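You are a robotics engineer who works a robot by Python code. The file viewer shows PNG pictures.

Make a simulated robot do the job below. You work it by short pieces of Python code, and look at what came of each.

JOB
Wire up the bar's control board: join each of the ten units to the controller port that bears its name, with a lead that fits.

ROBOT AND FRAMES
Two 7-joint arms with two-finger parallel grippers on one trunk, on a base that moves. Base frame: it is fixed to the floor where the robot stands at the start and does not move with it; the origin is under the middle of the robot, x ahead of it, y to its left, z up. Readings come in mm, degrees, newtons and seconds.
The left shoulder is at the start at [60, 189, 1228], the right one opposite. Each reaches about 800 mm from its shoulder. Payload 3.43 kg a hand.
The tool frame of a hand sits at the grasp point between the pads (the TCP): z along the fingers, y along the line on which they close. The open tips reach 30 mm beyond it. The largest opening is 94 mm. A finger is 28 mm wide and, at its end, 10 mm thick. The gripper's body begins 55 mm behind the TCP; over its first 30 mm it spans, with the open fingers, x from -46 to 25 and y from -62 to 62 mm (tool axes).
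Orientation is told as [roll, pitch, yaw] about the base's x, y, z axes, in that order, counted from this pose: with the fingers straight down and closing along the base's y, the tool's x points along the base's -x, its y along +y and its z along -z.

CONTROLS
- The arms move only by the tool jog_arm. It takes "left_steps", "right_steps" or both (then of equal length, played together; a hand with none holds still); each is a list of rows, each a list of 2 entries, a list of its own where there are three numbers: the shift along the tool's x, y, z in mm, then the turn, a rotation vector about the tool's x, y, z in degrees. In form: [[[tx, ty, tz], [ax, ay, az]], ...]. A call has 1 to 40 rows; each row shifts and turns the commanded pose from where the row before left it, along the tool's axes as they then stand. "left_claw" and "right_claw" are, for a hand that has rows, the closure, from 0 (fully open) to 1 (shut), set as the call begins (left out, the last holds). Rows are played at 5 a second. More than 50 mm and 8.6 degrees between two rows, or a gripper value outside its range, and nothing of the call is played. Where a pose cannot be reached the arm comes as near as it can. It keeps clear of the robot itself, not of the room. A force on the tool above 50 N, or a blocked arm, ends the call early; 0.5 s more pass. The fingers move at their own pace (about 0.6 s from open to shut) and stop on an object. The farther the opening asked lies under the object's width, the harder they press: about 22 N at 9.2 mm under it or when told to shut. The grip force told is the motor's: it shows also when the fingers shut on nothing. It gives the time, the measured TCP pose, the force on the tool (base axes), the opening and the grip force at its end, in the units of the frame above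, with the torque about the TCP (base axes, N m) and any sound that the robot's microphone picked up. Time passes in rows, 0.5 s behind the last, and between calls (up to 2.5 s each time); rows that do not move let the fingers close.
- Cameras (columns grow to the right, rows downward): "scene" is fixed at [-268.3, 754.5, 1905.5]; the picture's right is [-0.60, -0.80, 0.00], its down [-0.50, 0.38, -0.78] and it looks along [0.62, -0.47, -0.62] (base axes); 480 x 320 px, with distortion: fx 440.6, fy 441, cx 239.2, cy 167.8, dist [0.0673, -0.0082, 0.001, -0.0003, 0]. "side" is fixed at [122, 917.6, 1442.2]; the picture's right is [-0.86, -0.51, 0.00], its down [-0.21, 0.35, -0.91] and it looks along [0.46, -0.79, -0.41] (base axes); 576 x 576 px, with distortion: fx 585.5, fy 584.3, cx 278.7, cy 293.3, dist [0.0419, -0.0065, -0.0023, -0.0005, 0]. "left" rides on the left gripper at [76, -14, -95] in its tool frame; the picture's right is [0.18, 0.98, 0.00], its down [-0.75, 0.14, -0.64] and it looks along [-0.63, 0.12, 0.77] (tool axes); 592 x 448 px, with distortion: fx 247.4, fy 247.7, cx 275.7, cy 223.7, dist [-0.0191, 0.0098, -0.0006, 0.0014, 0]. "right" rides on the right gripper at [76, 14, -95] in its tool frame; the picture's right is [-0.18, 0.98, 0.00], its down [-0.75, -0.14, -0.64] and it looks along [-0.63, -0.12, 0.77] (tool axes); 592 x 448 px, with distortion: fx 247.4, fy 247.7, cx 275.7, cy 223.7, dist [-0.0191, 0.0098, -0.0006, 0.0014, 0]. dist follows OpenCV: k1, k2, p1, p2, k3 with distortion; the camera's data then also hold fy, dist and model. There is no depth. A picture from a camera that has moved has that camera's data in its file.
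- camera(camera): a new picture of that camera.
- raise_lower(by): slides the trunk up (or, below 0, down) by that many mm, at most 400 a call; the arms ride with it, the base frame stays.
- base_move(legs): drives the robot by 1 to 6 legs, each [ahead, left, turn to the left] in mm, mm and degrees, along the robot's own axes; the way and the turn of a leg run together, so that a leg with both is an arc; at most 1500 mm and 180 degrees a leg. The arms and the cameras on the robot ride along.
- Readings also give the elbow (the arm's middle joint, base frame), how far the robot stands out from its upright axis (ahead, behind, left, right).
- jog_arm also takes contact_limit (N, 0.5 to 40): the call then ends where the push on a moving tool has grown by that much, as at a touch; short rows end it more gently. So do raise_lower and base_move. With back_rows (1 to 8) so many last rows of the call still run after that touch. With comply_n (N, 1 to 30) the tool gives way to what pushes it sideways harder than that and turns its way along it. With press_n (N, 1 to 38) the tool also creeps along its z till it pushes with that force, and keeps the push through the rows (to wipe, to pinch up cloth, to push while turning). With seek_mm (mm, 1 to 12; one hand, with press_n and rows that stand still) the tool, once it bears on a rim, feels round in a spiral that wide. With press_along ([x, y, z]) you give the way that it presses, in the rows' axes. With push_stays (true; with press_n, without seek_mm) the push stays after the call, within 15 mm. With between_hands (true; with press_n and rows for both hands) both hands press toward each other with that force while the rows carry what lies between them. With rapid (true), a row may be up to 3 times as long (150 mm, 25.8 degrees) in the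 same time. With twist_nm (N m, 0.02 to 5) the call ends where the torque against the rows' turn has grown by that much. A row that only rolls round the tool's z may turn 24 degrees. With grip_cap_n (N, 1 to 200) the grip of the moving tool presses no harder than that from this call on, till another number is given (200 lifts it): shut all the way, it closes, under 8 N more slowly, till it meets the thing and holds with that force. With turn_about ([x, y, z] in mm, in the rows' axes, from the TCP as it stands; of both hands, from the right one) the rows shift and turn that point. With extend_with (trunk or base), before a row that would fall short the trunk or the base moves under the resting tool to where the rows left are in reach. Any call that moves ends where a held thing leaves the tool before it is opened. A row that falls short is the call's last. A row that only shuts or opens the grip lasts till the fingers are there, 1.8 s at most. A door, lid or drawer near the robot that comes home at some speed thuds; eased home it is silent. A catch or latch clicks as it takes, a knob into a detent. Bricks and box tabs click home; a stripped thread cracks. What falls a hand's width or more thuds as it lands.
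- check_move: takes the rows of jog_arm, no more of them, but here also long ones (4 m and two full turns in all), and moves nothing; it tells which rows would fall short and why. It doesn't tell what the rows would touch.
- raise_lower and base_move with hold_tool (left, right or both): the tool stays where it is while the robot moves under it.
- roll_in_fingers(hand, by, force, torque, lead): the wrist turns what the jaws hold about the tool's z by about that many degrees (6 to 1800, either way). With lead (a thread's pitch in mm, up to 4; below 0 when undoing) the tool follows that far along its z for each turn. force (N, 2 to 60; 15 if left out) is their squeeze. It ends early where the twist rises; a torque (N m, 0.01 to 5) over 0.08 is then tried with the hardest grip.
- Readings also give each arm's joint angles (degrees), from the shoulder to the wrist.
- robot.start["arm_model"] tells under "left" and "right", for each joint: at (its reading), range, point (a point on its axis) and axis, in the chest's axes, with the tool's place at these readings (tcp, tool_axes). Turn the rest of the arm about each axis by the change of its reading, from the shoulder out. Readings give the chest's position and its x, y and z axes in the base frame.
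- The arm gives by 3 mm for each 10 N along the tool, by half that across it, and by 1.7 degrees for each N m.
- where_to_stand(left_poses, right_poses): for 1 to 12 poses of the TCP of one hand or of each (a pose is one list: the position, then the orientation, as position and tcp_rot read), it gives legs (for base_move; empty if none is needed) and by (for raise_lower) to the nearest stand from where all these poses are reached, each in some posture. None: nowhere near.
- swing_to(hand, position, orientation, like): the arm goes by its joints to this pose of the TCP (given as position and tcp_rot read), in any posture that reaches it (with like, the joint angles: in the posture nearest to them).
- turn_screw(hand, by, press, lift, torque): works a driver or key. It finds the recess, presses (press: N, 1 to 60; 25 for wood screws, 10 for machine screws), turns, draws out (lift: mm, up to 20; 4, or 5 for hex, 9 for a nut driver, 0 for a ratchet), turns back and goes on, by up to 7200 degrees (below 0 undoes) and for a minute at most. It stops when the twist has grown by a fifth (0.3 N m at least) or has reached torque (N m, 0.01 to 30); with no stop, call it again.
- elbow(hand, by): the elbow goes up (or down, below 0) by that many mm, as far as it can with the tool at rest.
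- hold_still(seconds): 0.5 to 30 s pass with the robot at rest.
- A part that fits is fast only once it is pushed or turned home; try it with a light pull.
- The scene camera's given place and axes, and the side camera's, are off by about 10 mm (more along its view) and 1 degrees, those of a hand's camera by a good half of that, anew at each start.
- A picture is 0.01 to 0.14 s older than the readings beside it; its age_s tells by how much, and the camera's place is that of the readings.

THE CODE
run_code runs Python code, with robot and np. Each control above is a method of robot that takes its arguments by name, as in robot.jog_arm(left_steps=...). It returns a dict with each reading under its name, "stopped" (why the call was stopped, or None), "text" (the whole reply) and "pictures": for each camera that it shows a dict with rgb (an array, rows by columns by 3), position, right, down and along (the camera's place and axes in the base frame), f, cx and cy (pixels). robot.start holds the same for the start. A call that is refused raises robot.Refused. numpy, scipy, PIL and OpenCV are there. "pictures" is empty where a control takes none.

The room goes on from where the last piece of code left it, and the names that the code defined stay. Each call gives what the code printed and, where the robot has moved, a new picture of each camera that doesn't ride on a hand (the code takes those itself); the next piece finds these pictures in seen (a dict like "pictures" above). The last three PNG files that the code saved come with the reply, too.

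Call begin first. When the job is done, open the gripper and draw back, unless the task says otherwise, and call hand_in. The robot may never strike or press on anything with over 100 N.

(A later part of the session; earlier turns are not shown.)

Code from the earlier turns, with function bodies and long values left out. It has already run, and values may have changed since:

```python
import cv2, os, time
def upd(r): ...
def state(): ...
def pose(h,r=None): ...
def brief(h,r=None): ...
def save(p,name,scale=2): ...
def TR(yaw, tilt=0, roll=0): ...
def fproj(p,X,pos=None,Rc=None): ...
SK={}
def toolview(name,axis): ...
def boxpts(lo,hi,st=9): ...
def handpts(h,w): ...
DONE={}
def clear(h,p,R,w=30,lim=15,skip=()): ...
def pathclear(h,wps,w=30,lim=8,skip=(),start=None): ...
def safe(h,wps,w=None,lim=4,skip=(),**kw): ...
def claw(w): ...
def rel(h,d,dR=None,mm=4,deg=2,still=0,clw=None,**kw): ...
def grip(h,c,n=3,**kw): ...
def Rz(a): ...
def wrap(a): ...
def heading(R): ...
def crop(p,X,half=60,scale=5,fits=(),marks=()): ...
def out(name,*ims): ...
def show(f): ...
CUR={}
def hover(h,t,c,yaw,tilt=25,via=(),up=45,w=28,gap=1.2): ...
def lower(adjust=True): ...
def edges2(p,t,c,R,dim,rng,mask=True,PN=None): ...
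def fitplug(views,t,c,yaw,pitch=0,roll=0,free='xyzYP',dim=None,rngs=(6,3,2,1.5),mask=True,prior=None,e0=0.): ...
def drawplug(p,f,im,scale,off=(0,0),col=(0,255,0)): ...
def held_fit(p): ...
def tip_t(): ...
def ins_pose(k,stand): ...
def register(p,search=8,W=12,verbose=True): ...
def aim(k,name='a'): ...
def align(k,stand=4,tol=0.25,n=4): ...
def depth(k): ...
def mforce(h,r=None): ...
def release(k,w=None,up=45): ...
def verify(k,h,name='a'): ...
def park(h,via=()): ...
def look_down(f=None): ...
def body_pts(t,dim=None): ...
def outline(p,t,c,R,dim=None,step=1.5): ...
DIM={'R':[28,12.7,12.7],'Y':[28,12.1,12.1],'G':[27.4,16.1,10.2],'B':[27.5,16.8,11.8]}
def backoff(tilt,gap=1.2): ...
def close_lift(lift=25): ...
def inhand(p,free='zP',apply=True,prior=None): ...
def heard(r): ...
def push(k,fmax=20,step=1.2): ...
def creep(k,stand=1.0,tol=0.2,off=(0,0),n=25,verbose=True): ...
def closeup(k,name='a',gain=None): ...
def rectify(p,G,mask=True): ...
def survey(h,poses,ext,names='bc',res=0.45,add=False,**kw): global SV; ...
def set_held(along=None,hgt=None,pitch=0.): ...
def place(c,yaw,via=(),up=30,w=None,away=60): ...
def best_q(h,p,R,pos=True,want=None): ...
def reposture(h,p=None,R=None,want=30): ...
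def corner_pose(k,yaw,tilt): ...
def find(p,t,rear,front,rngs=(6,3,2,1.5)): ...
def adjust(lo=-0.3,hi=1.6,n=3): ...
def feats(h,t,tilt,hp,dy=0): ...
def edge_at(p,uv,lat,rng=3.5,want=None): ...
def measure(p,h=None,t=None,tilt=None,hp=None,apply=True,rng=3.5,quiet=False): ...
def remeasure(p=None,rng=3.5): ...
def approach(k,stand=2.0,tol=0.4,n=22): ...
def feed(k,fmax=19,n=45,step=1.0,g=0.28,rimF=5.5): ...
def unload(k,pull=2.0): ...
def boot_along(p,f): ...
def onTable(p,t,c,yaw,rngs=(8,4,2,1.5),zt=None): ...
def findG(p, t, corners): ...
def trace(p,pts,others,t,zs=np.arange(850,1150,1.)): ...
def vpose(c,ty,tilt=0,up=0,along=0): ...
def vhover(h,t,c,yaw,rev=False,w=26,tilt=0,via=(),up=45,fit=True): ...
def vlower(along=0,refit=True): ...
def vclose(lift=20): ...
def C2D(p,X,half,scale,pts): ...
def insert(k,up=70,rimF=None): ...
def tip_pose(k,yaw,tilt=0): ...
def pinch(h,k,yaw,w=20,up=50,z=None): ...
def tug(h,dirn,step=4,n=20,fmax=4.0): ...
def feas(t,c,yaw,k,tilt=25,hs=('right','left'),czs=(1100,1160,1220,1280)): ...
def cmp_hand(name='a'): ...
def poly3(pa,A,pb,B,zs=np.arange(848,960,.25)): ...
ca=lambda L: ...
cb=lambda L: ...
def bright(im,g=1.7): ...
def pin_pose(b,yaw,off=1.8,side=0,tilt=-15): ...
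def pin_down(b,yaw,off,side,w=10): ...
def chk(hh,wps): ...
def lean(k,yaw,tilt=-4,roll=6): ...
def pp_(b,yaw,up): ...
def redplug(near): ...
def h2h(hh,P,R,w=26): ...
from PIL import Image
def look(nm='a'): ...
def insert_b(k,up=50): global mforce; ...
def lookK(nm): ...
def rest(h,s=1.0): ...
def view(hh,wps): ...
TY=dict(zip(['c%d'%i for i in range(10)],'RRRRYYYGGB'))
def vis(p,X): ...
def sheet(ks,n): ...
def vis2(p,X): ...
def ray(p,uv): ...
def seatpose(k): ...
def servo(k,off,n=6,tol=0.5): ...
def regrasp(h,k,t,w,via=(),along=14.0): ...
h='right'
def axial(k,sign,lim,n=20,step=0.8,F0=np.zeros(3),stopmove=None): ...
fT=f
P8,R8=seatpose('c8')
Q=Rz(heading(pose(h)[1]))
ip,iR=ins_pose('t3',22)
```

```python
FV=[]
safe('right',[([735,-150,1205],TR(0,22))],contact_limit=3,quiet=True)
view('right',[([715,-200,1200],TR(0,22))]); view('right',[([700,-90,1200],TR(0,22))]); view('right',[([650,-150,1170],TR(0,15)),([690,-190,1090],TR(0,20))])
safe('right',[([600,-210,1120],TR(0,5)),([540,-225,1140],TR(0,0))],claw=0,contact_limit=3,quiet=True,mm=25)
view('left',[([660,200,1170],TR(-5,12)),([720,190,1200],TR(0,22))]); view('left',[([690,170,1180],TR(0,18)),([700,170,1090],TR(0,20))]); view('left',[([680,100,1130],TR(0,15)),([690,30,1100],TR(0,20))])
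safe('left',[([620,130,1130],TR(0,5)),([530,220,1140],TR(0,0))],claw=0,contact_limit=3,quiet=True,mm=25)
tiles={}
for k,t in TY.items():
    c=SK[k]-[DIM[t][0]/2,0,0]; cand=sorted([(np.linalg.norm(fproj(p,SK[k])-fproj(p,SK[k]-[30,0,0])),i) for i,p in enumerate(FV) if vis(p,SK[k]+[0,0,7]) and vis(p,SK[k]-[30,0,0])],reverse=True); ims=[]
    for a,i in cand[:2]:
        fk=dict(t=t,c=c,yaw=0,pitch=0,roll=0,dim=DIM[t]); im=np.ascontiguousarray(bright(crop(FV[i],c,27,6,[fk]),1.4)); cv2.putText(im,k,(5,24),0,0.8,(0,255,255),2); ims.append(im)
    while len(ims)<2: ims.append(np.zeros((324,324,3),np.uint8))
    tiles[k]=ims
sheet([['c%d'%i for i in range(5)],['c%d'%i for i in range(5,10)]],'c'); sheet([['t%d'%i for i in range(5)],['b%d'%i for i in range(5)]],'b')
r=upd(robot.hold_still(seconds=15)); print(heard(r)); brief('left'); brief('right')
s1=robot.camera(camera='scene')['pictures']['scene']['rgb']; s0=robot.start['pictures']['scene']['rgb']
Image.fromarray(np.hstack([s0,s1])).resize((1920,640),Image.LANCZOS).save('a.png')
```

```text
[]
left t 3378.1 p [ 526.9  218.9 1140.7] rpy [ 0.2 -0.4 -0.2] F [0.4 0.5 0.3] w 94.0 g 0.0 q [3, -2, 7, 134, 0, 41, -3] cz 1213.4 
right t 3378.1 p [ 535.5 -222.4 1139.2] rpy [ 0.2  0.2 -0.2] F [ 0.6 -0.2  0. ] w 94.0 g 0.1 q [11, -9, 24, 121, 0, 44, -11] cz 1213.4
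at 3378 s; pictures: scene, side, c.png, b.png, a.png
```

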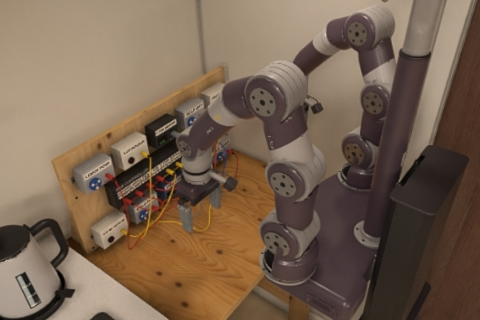

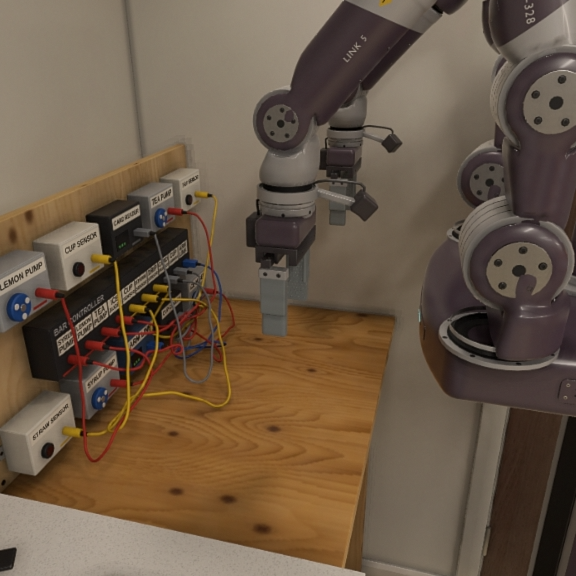

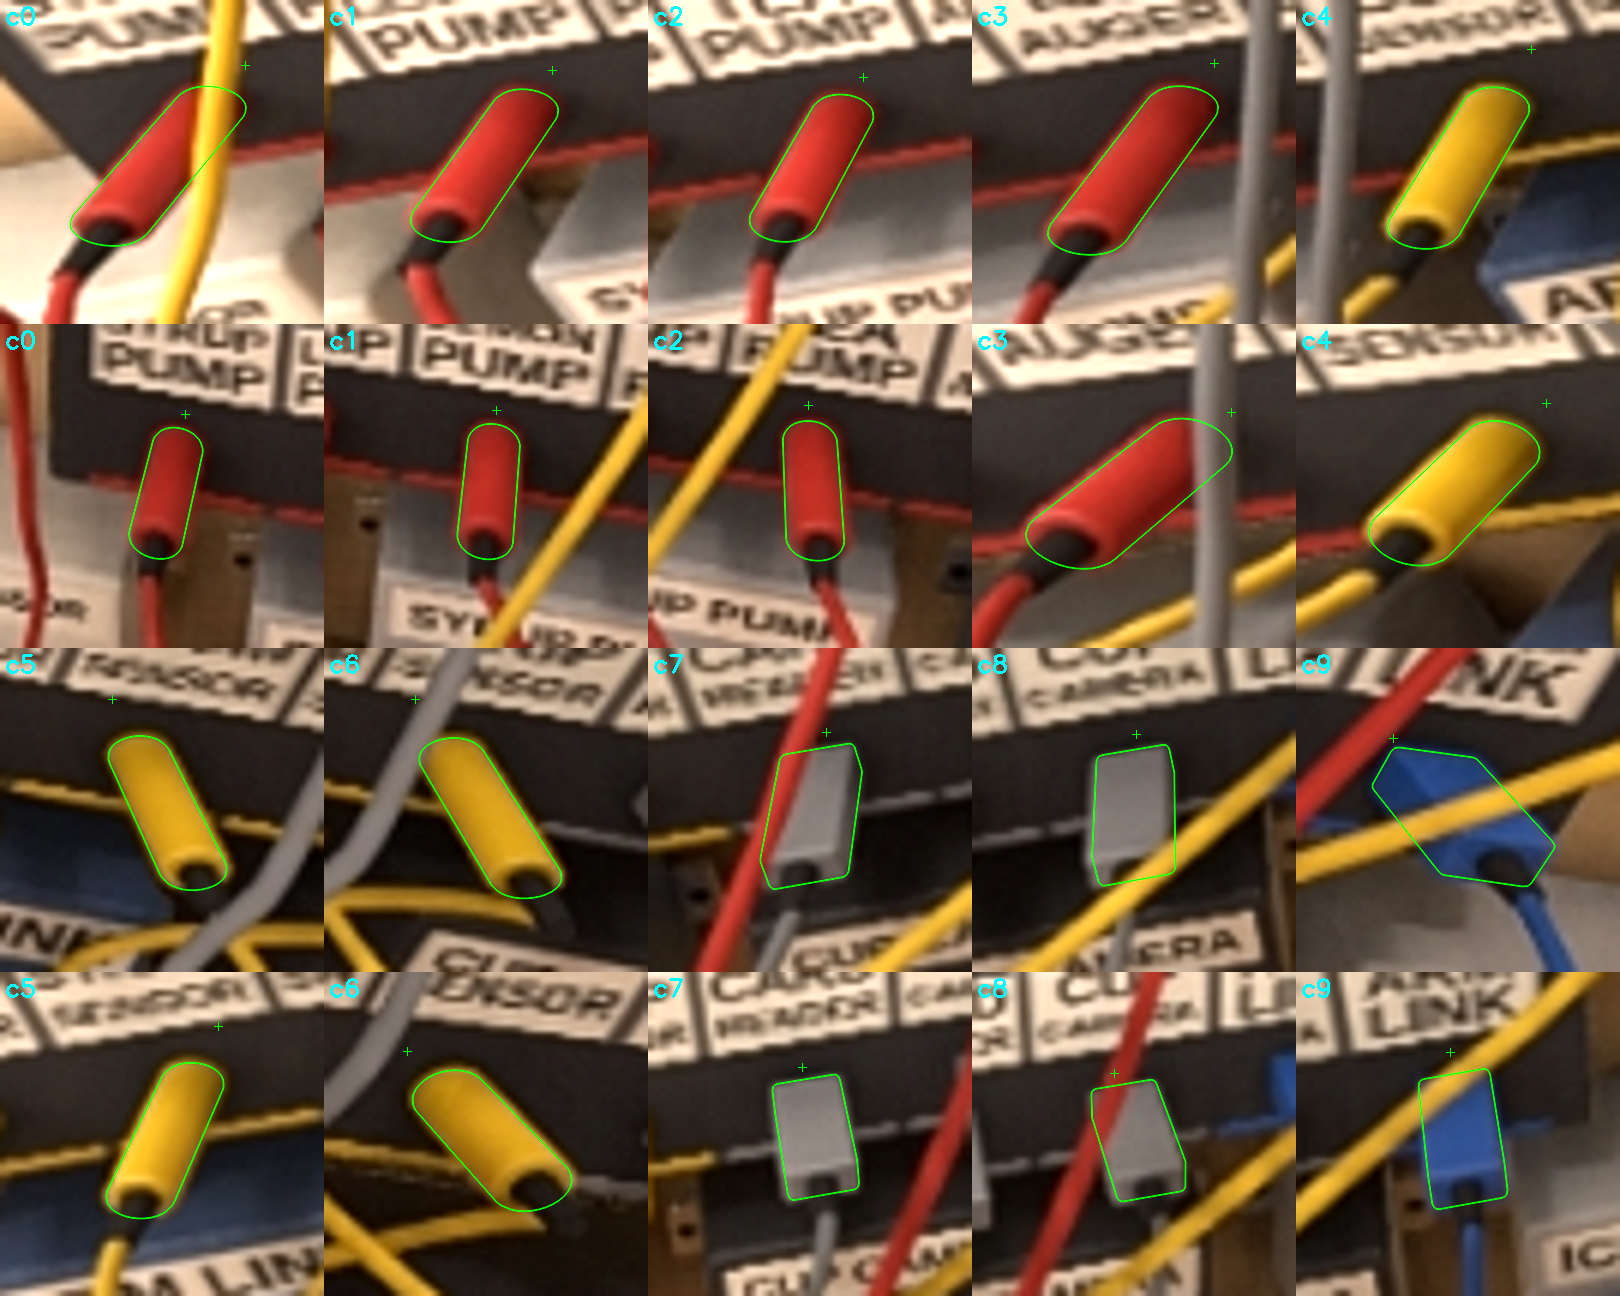

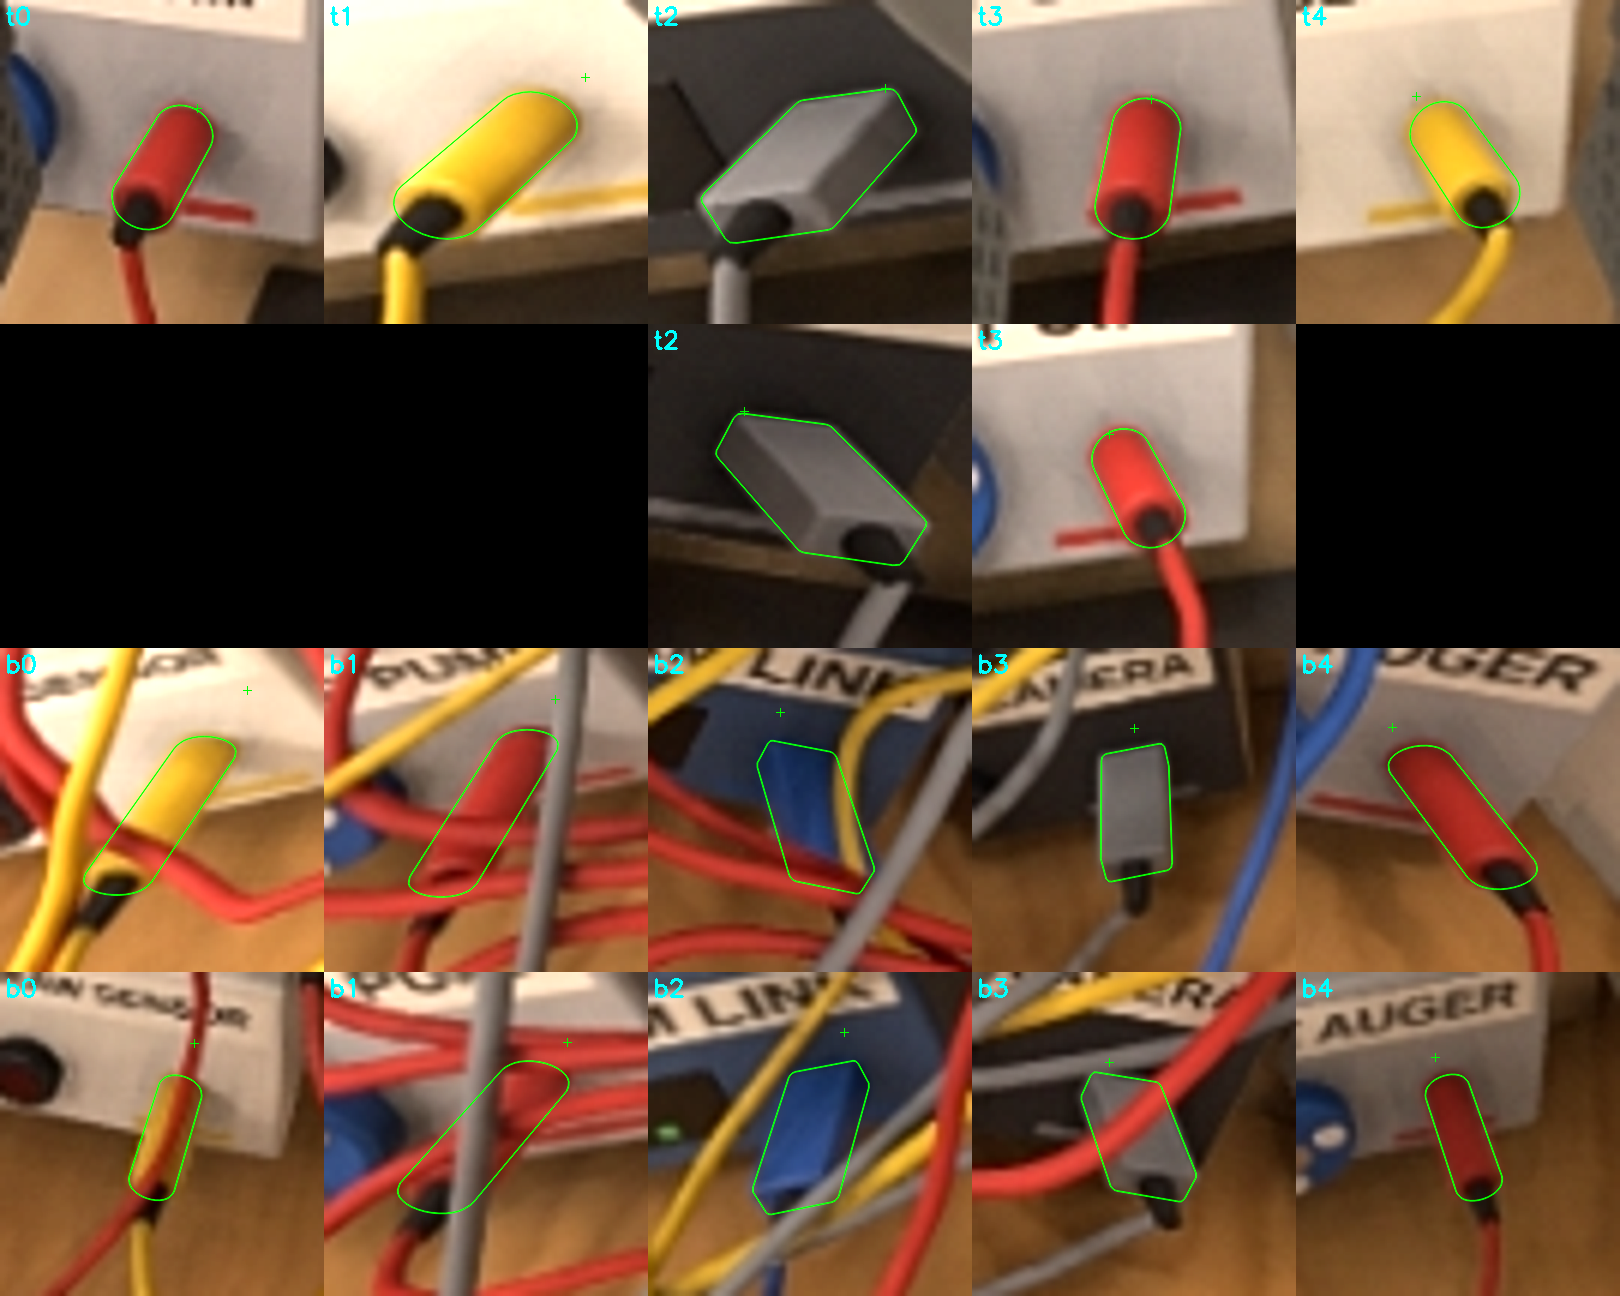

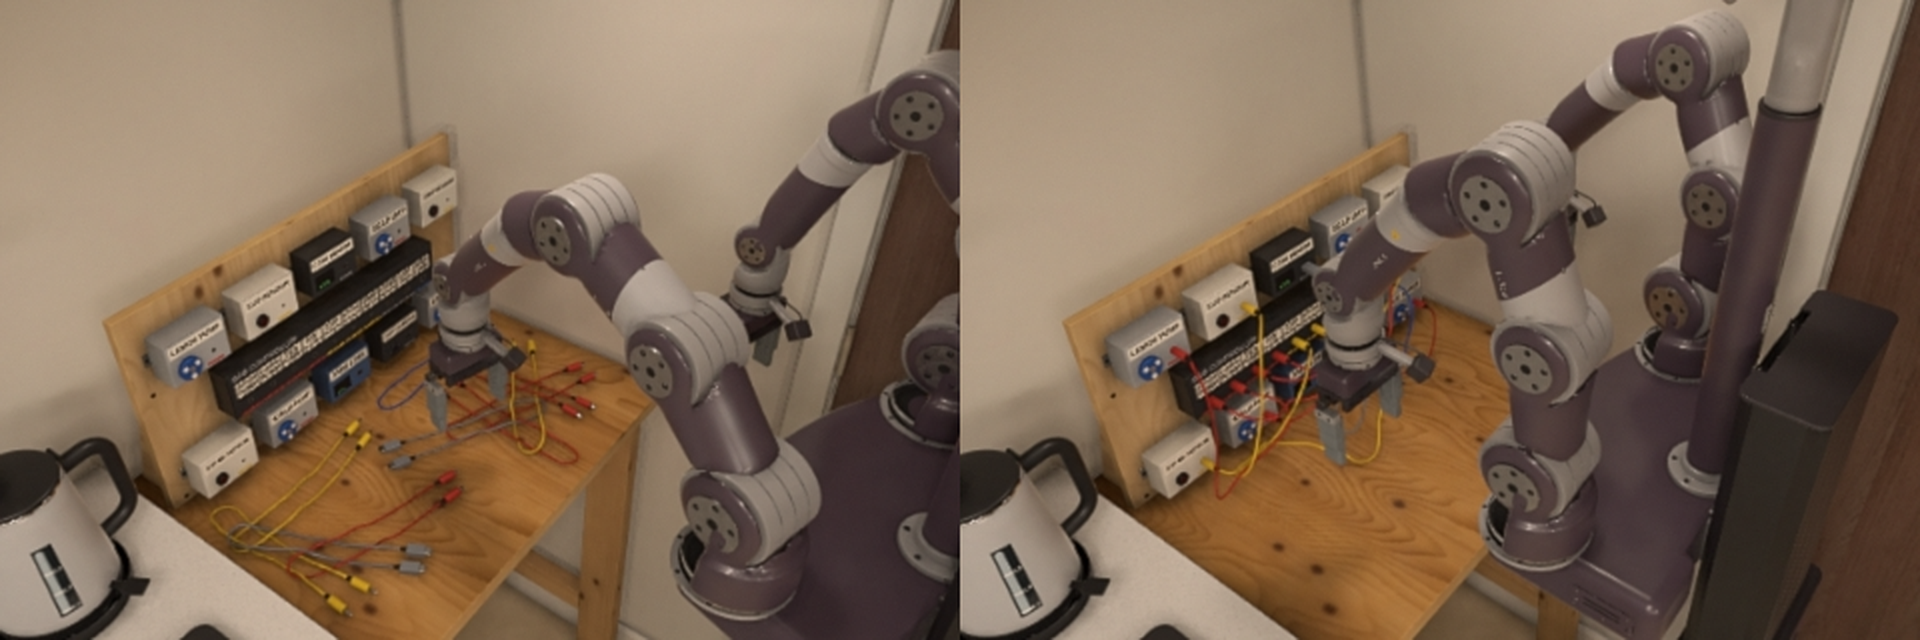

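```python
from PIL import Image
r = robot.hold_still(seconds=2)
print(r["text"][:1500])
for c in ["left","right","side"]:
    p = robot.camera(camera=c)["pictures"][c]
    im = Image.fromarray(np.asarray(p["rgb"]).astype(np.uint8))
    im = im.resize((im.width*2, im.height*2), Image.LANCZOS)
    im.save(f"final_{c}.png")
```

```text
t: 3380.1
left_position: [449.4, 351.5, 1140.7]
left_tcp_rot: [0.2, -0.4, 15.3]
left_force: [0.0, 0.3, 0.6]
left_mean force: [0.14, -0.07, 0.01]
left_torque: [-0.01, -0.01, -0.01]
left_width: 94.0
left_grasp_force: 0.1
left_joint angles: [3.0, -2.3, 7.3, 133.5, -0.3, 41.0, -2.7]
left_elbow: [254.1, 284.4, 1526.0]
right_position: [575.4, -71.5, 1139.2]
right_tcp_rot: [0.2, 0.2, 15.3]
right_force: [-0.2, 0.4, -1.0]
right_mean force: [-0.09, 0.09, -0.05]
right_torque: [0.01, 0.01, -0.01]
right_width: 94.0
right_grasp_force: 0.1
right_joint angles: [10.9, -8.9, 23.7, 121.1, 0.2, 44.4, -11.1]
right_elbow: [362.7, -88.1, 1515.4]
trunk travel left (down, up): [-785.0, 205.0]
robot x, y, heading: [203.7, 76.0, 15.0]
stands out: [367.0, 263.0, 265.0, 300.0]
chest position: [206.1, 74.5, 1213.4]
chest axes: [[0.9647, 0.2634, -0.0006], [-0.2634, 0.9647, 0.0001], [0.0006, 0.0001, 1.0]]
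at 3380 s; pictures: scene, side, final_left.png, final_right.png, final_side.png
```

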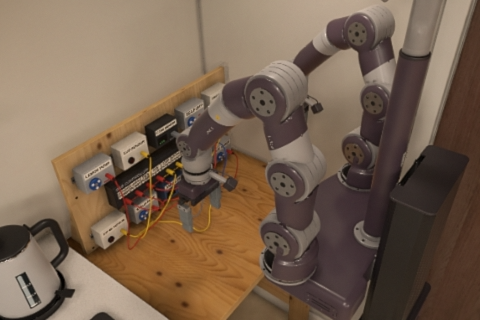

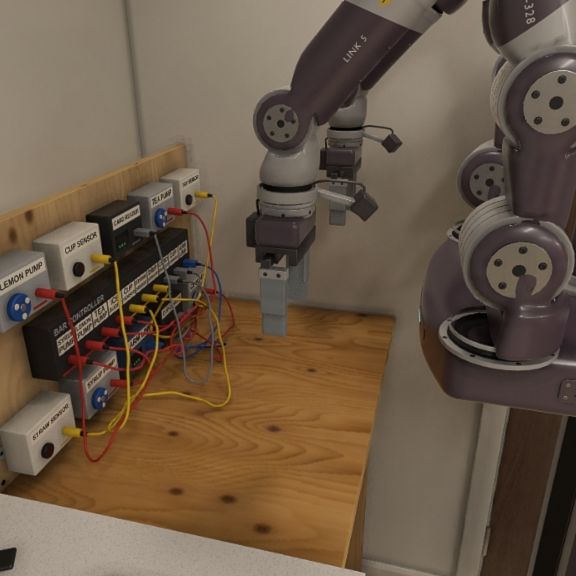

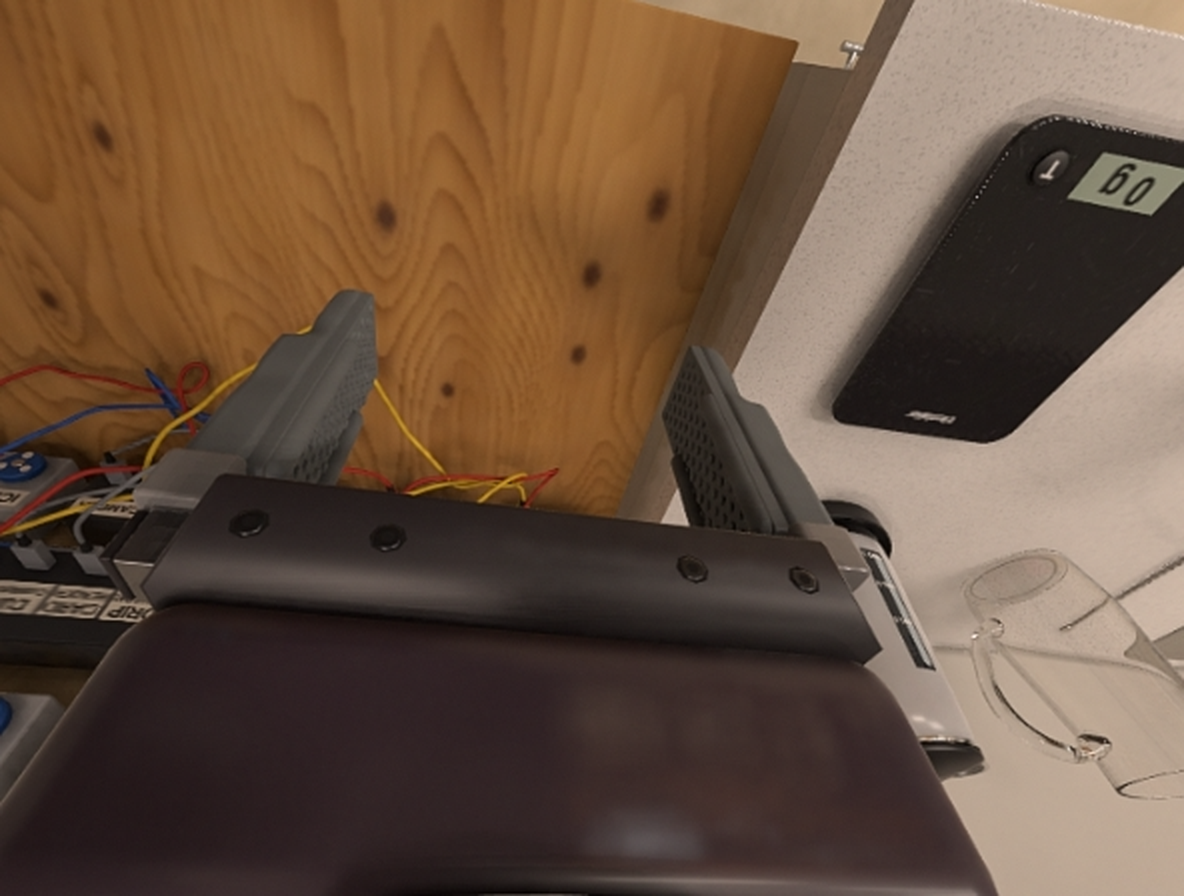

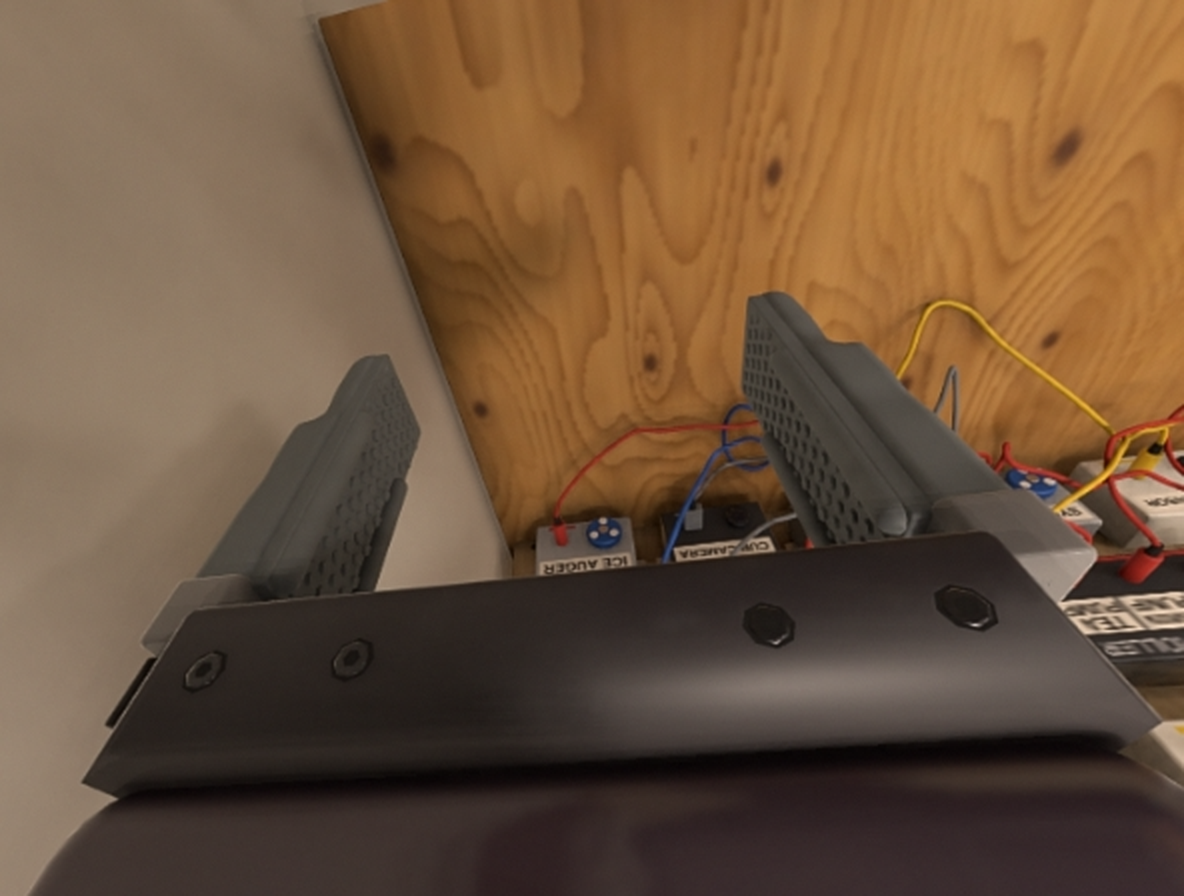

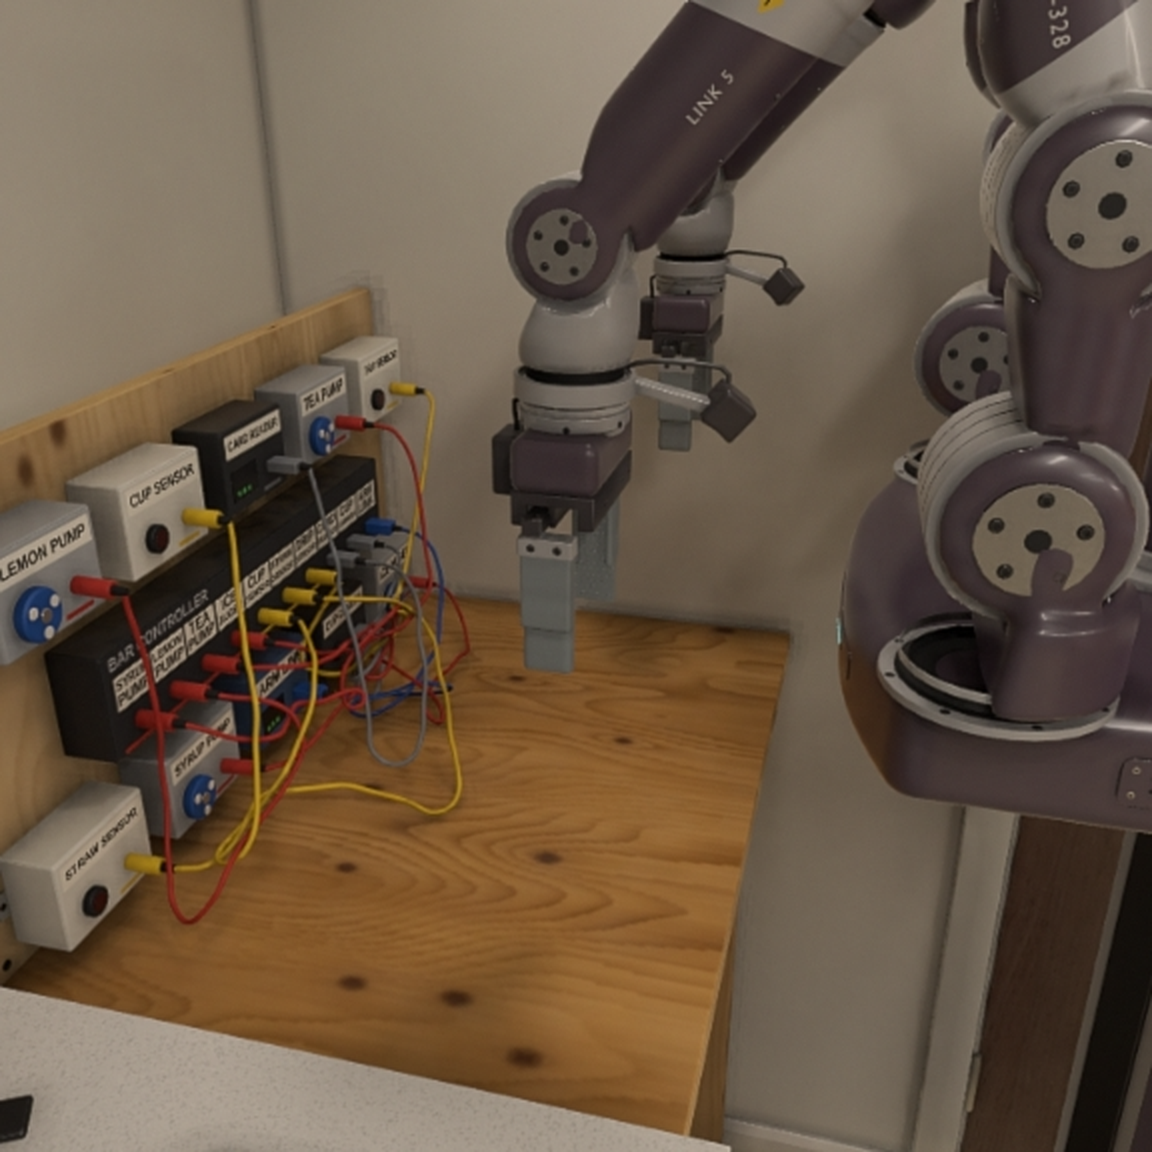

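Request:
hand_in()

```text
Handed in.
```

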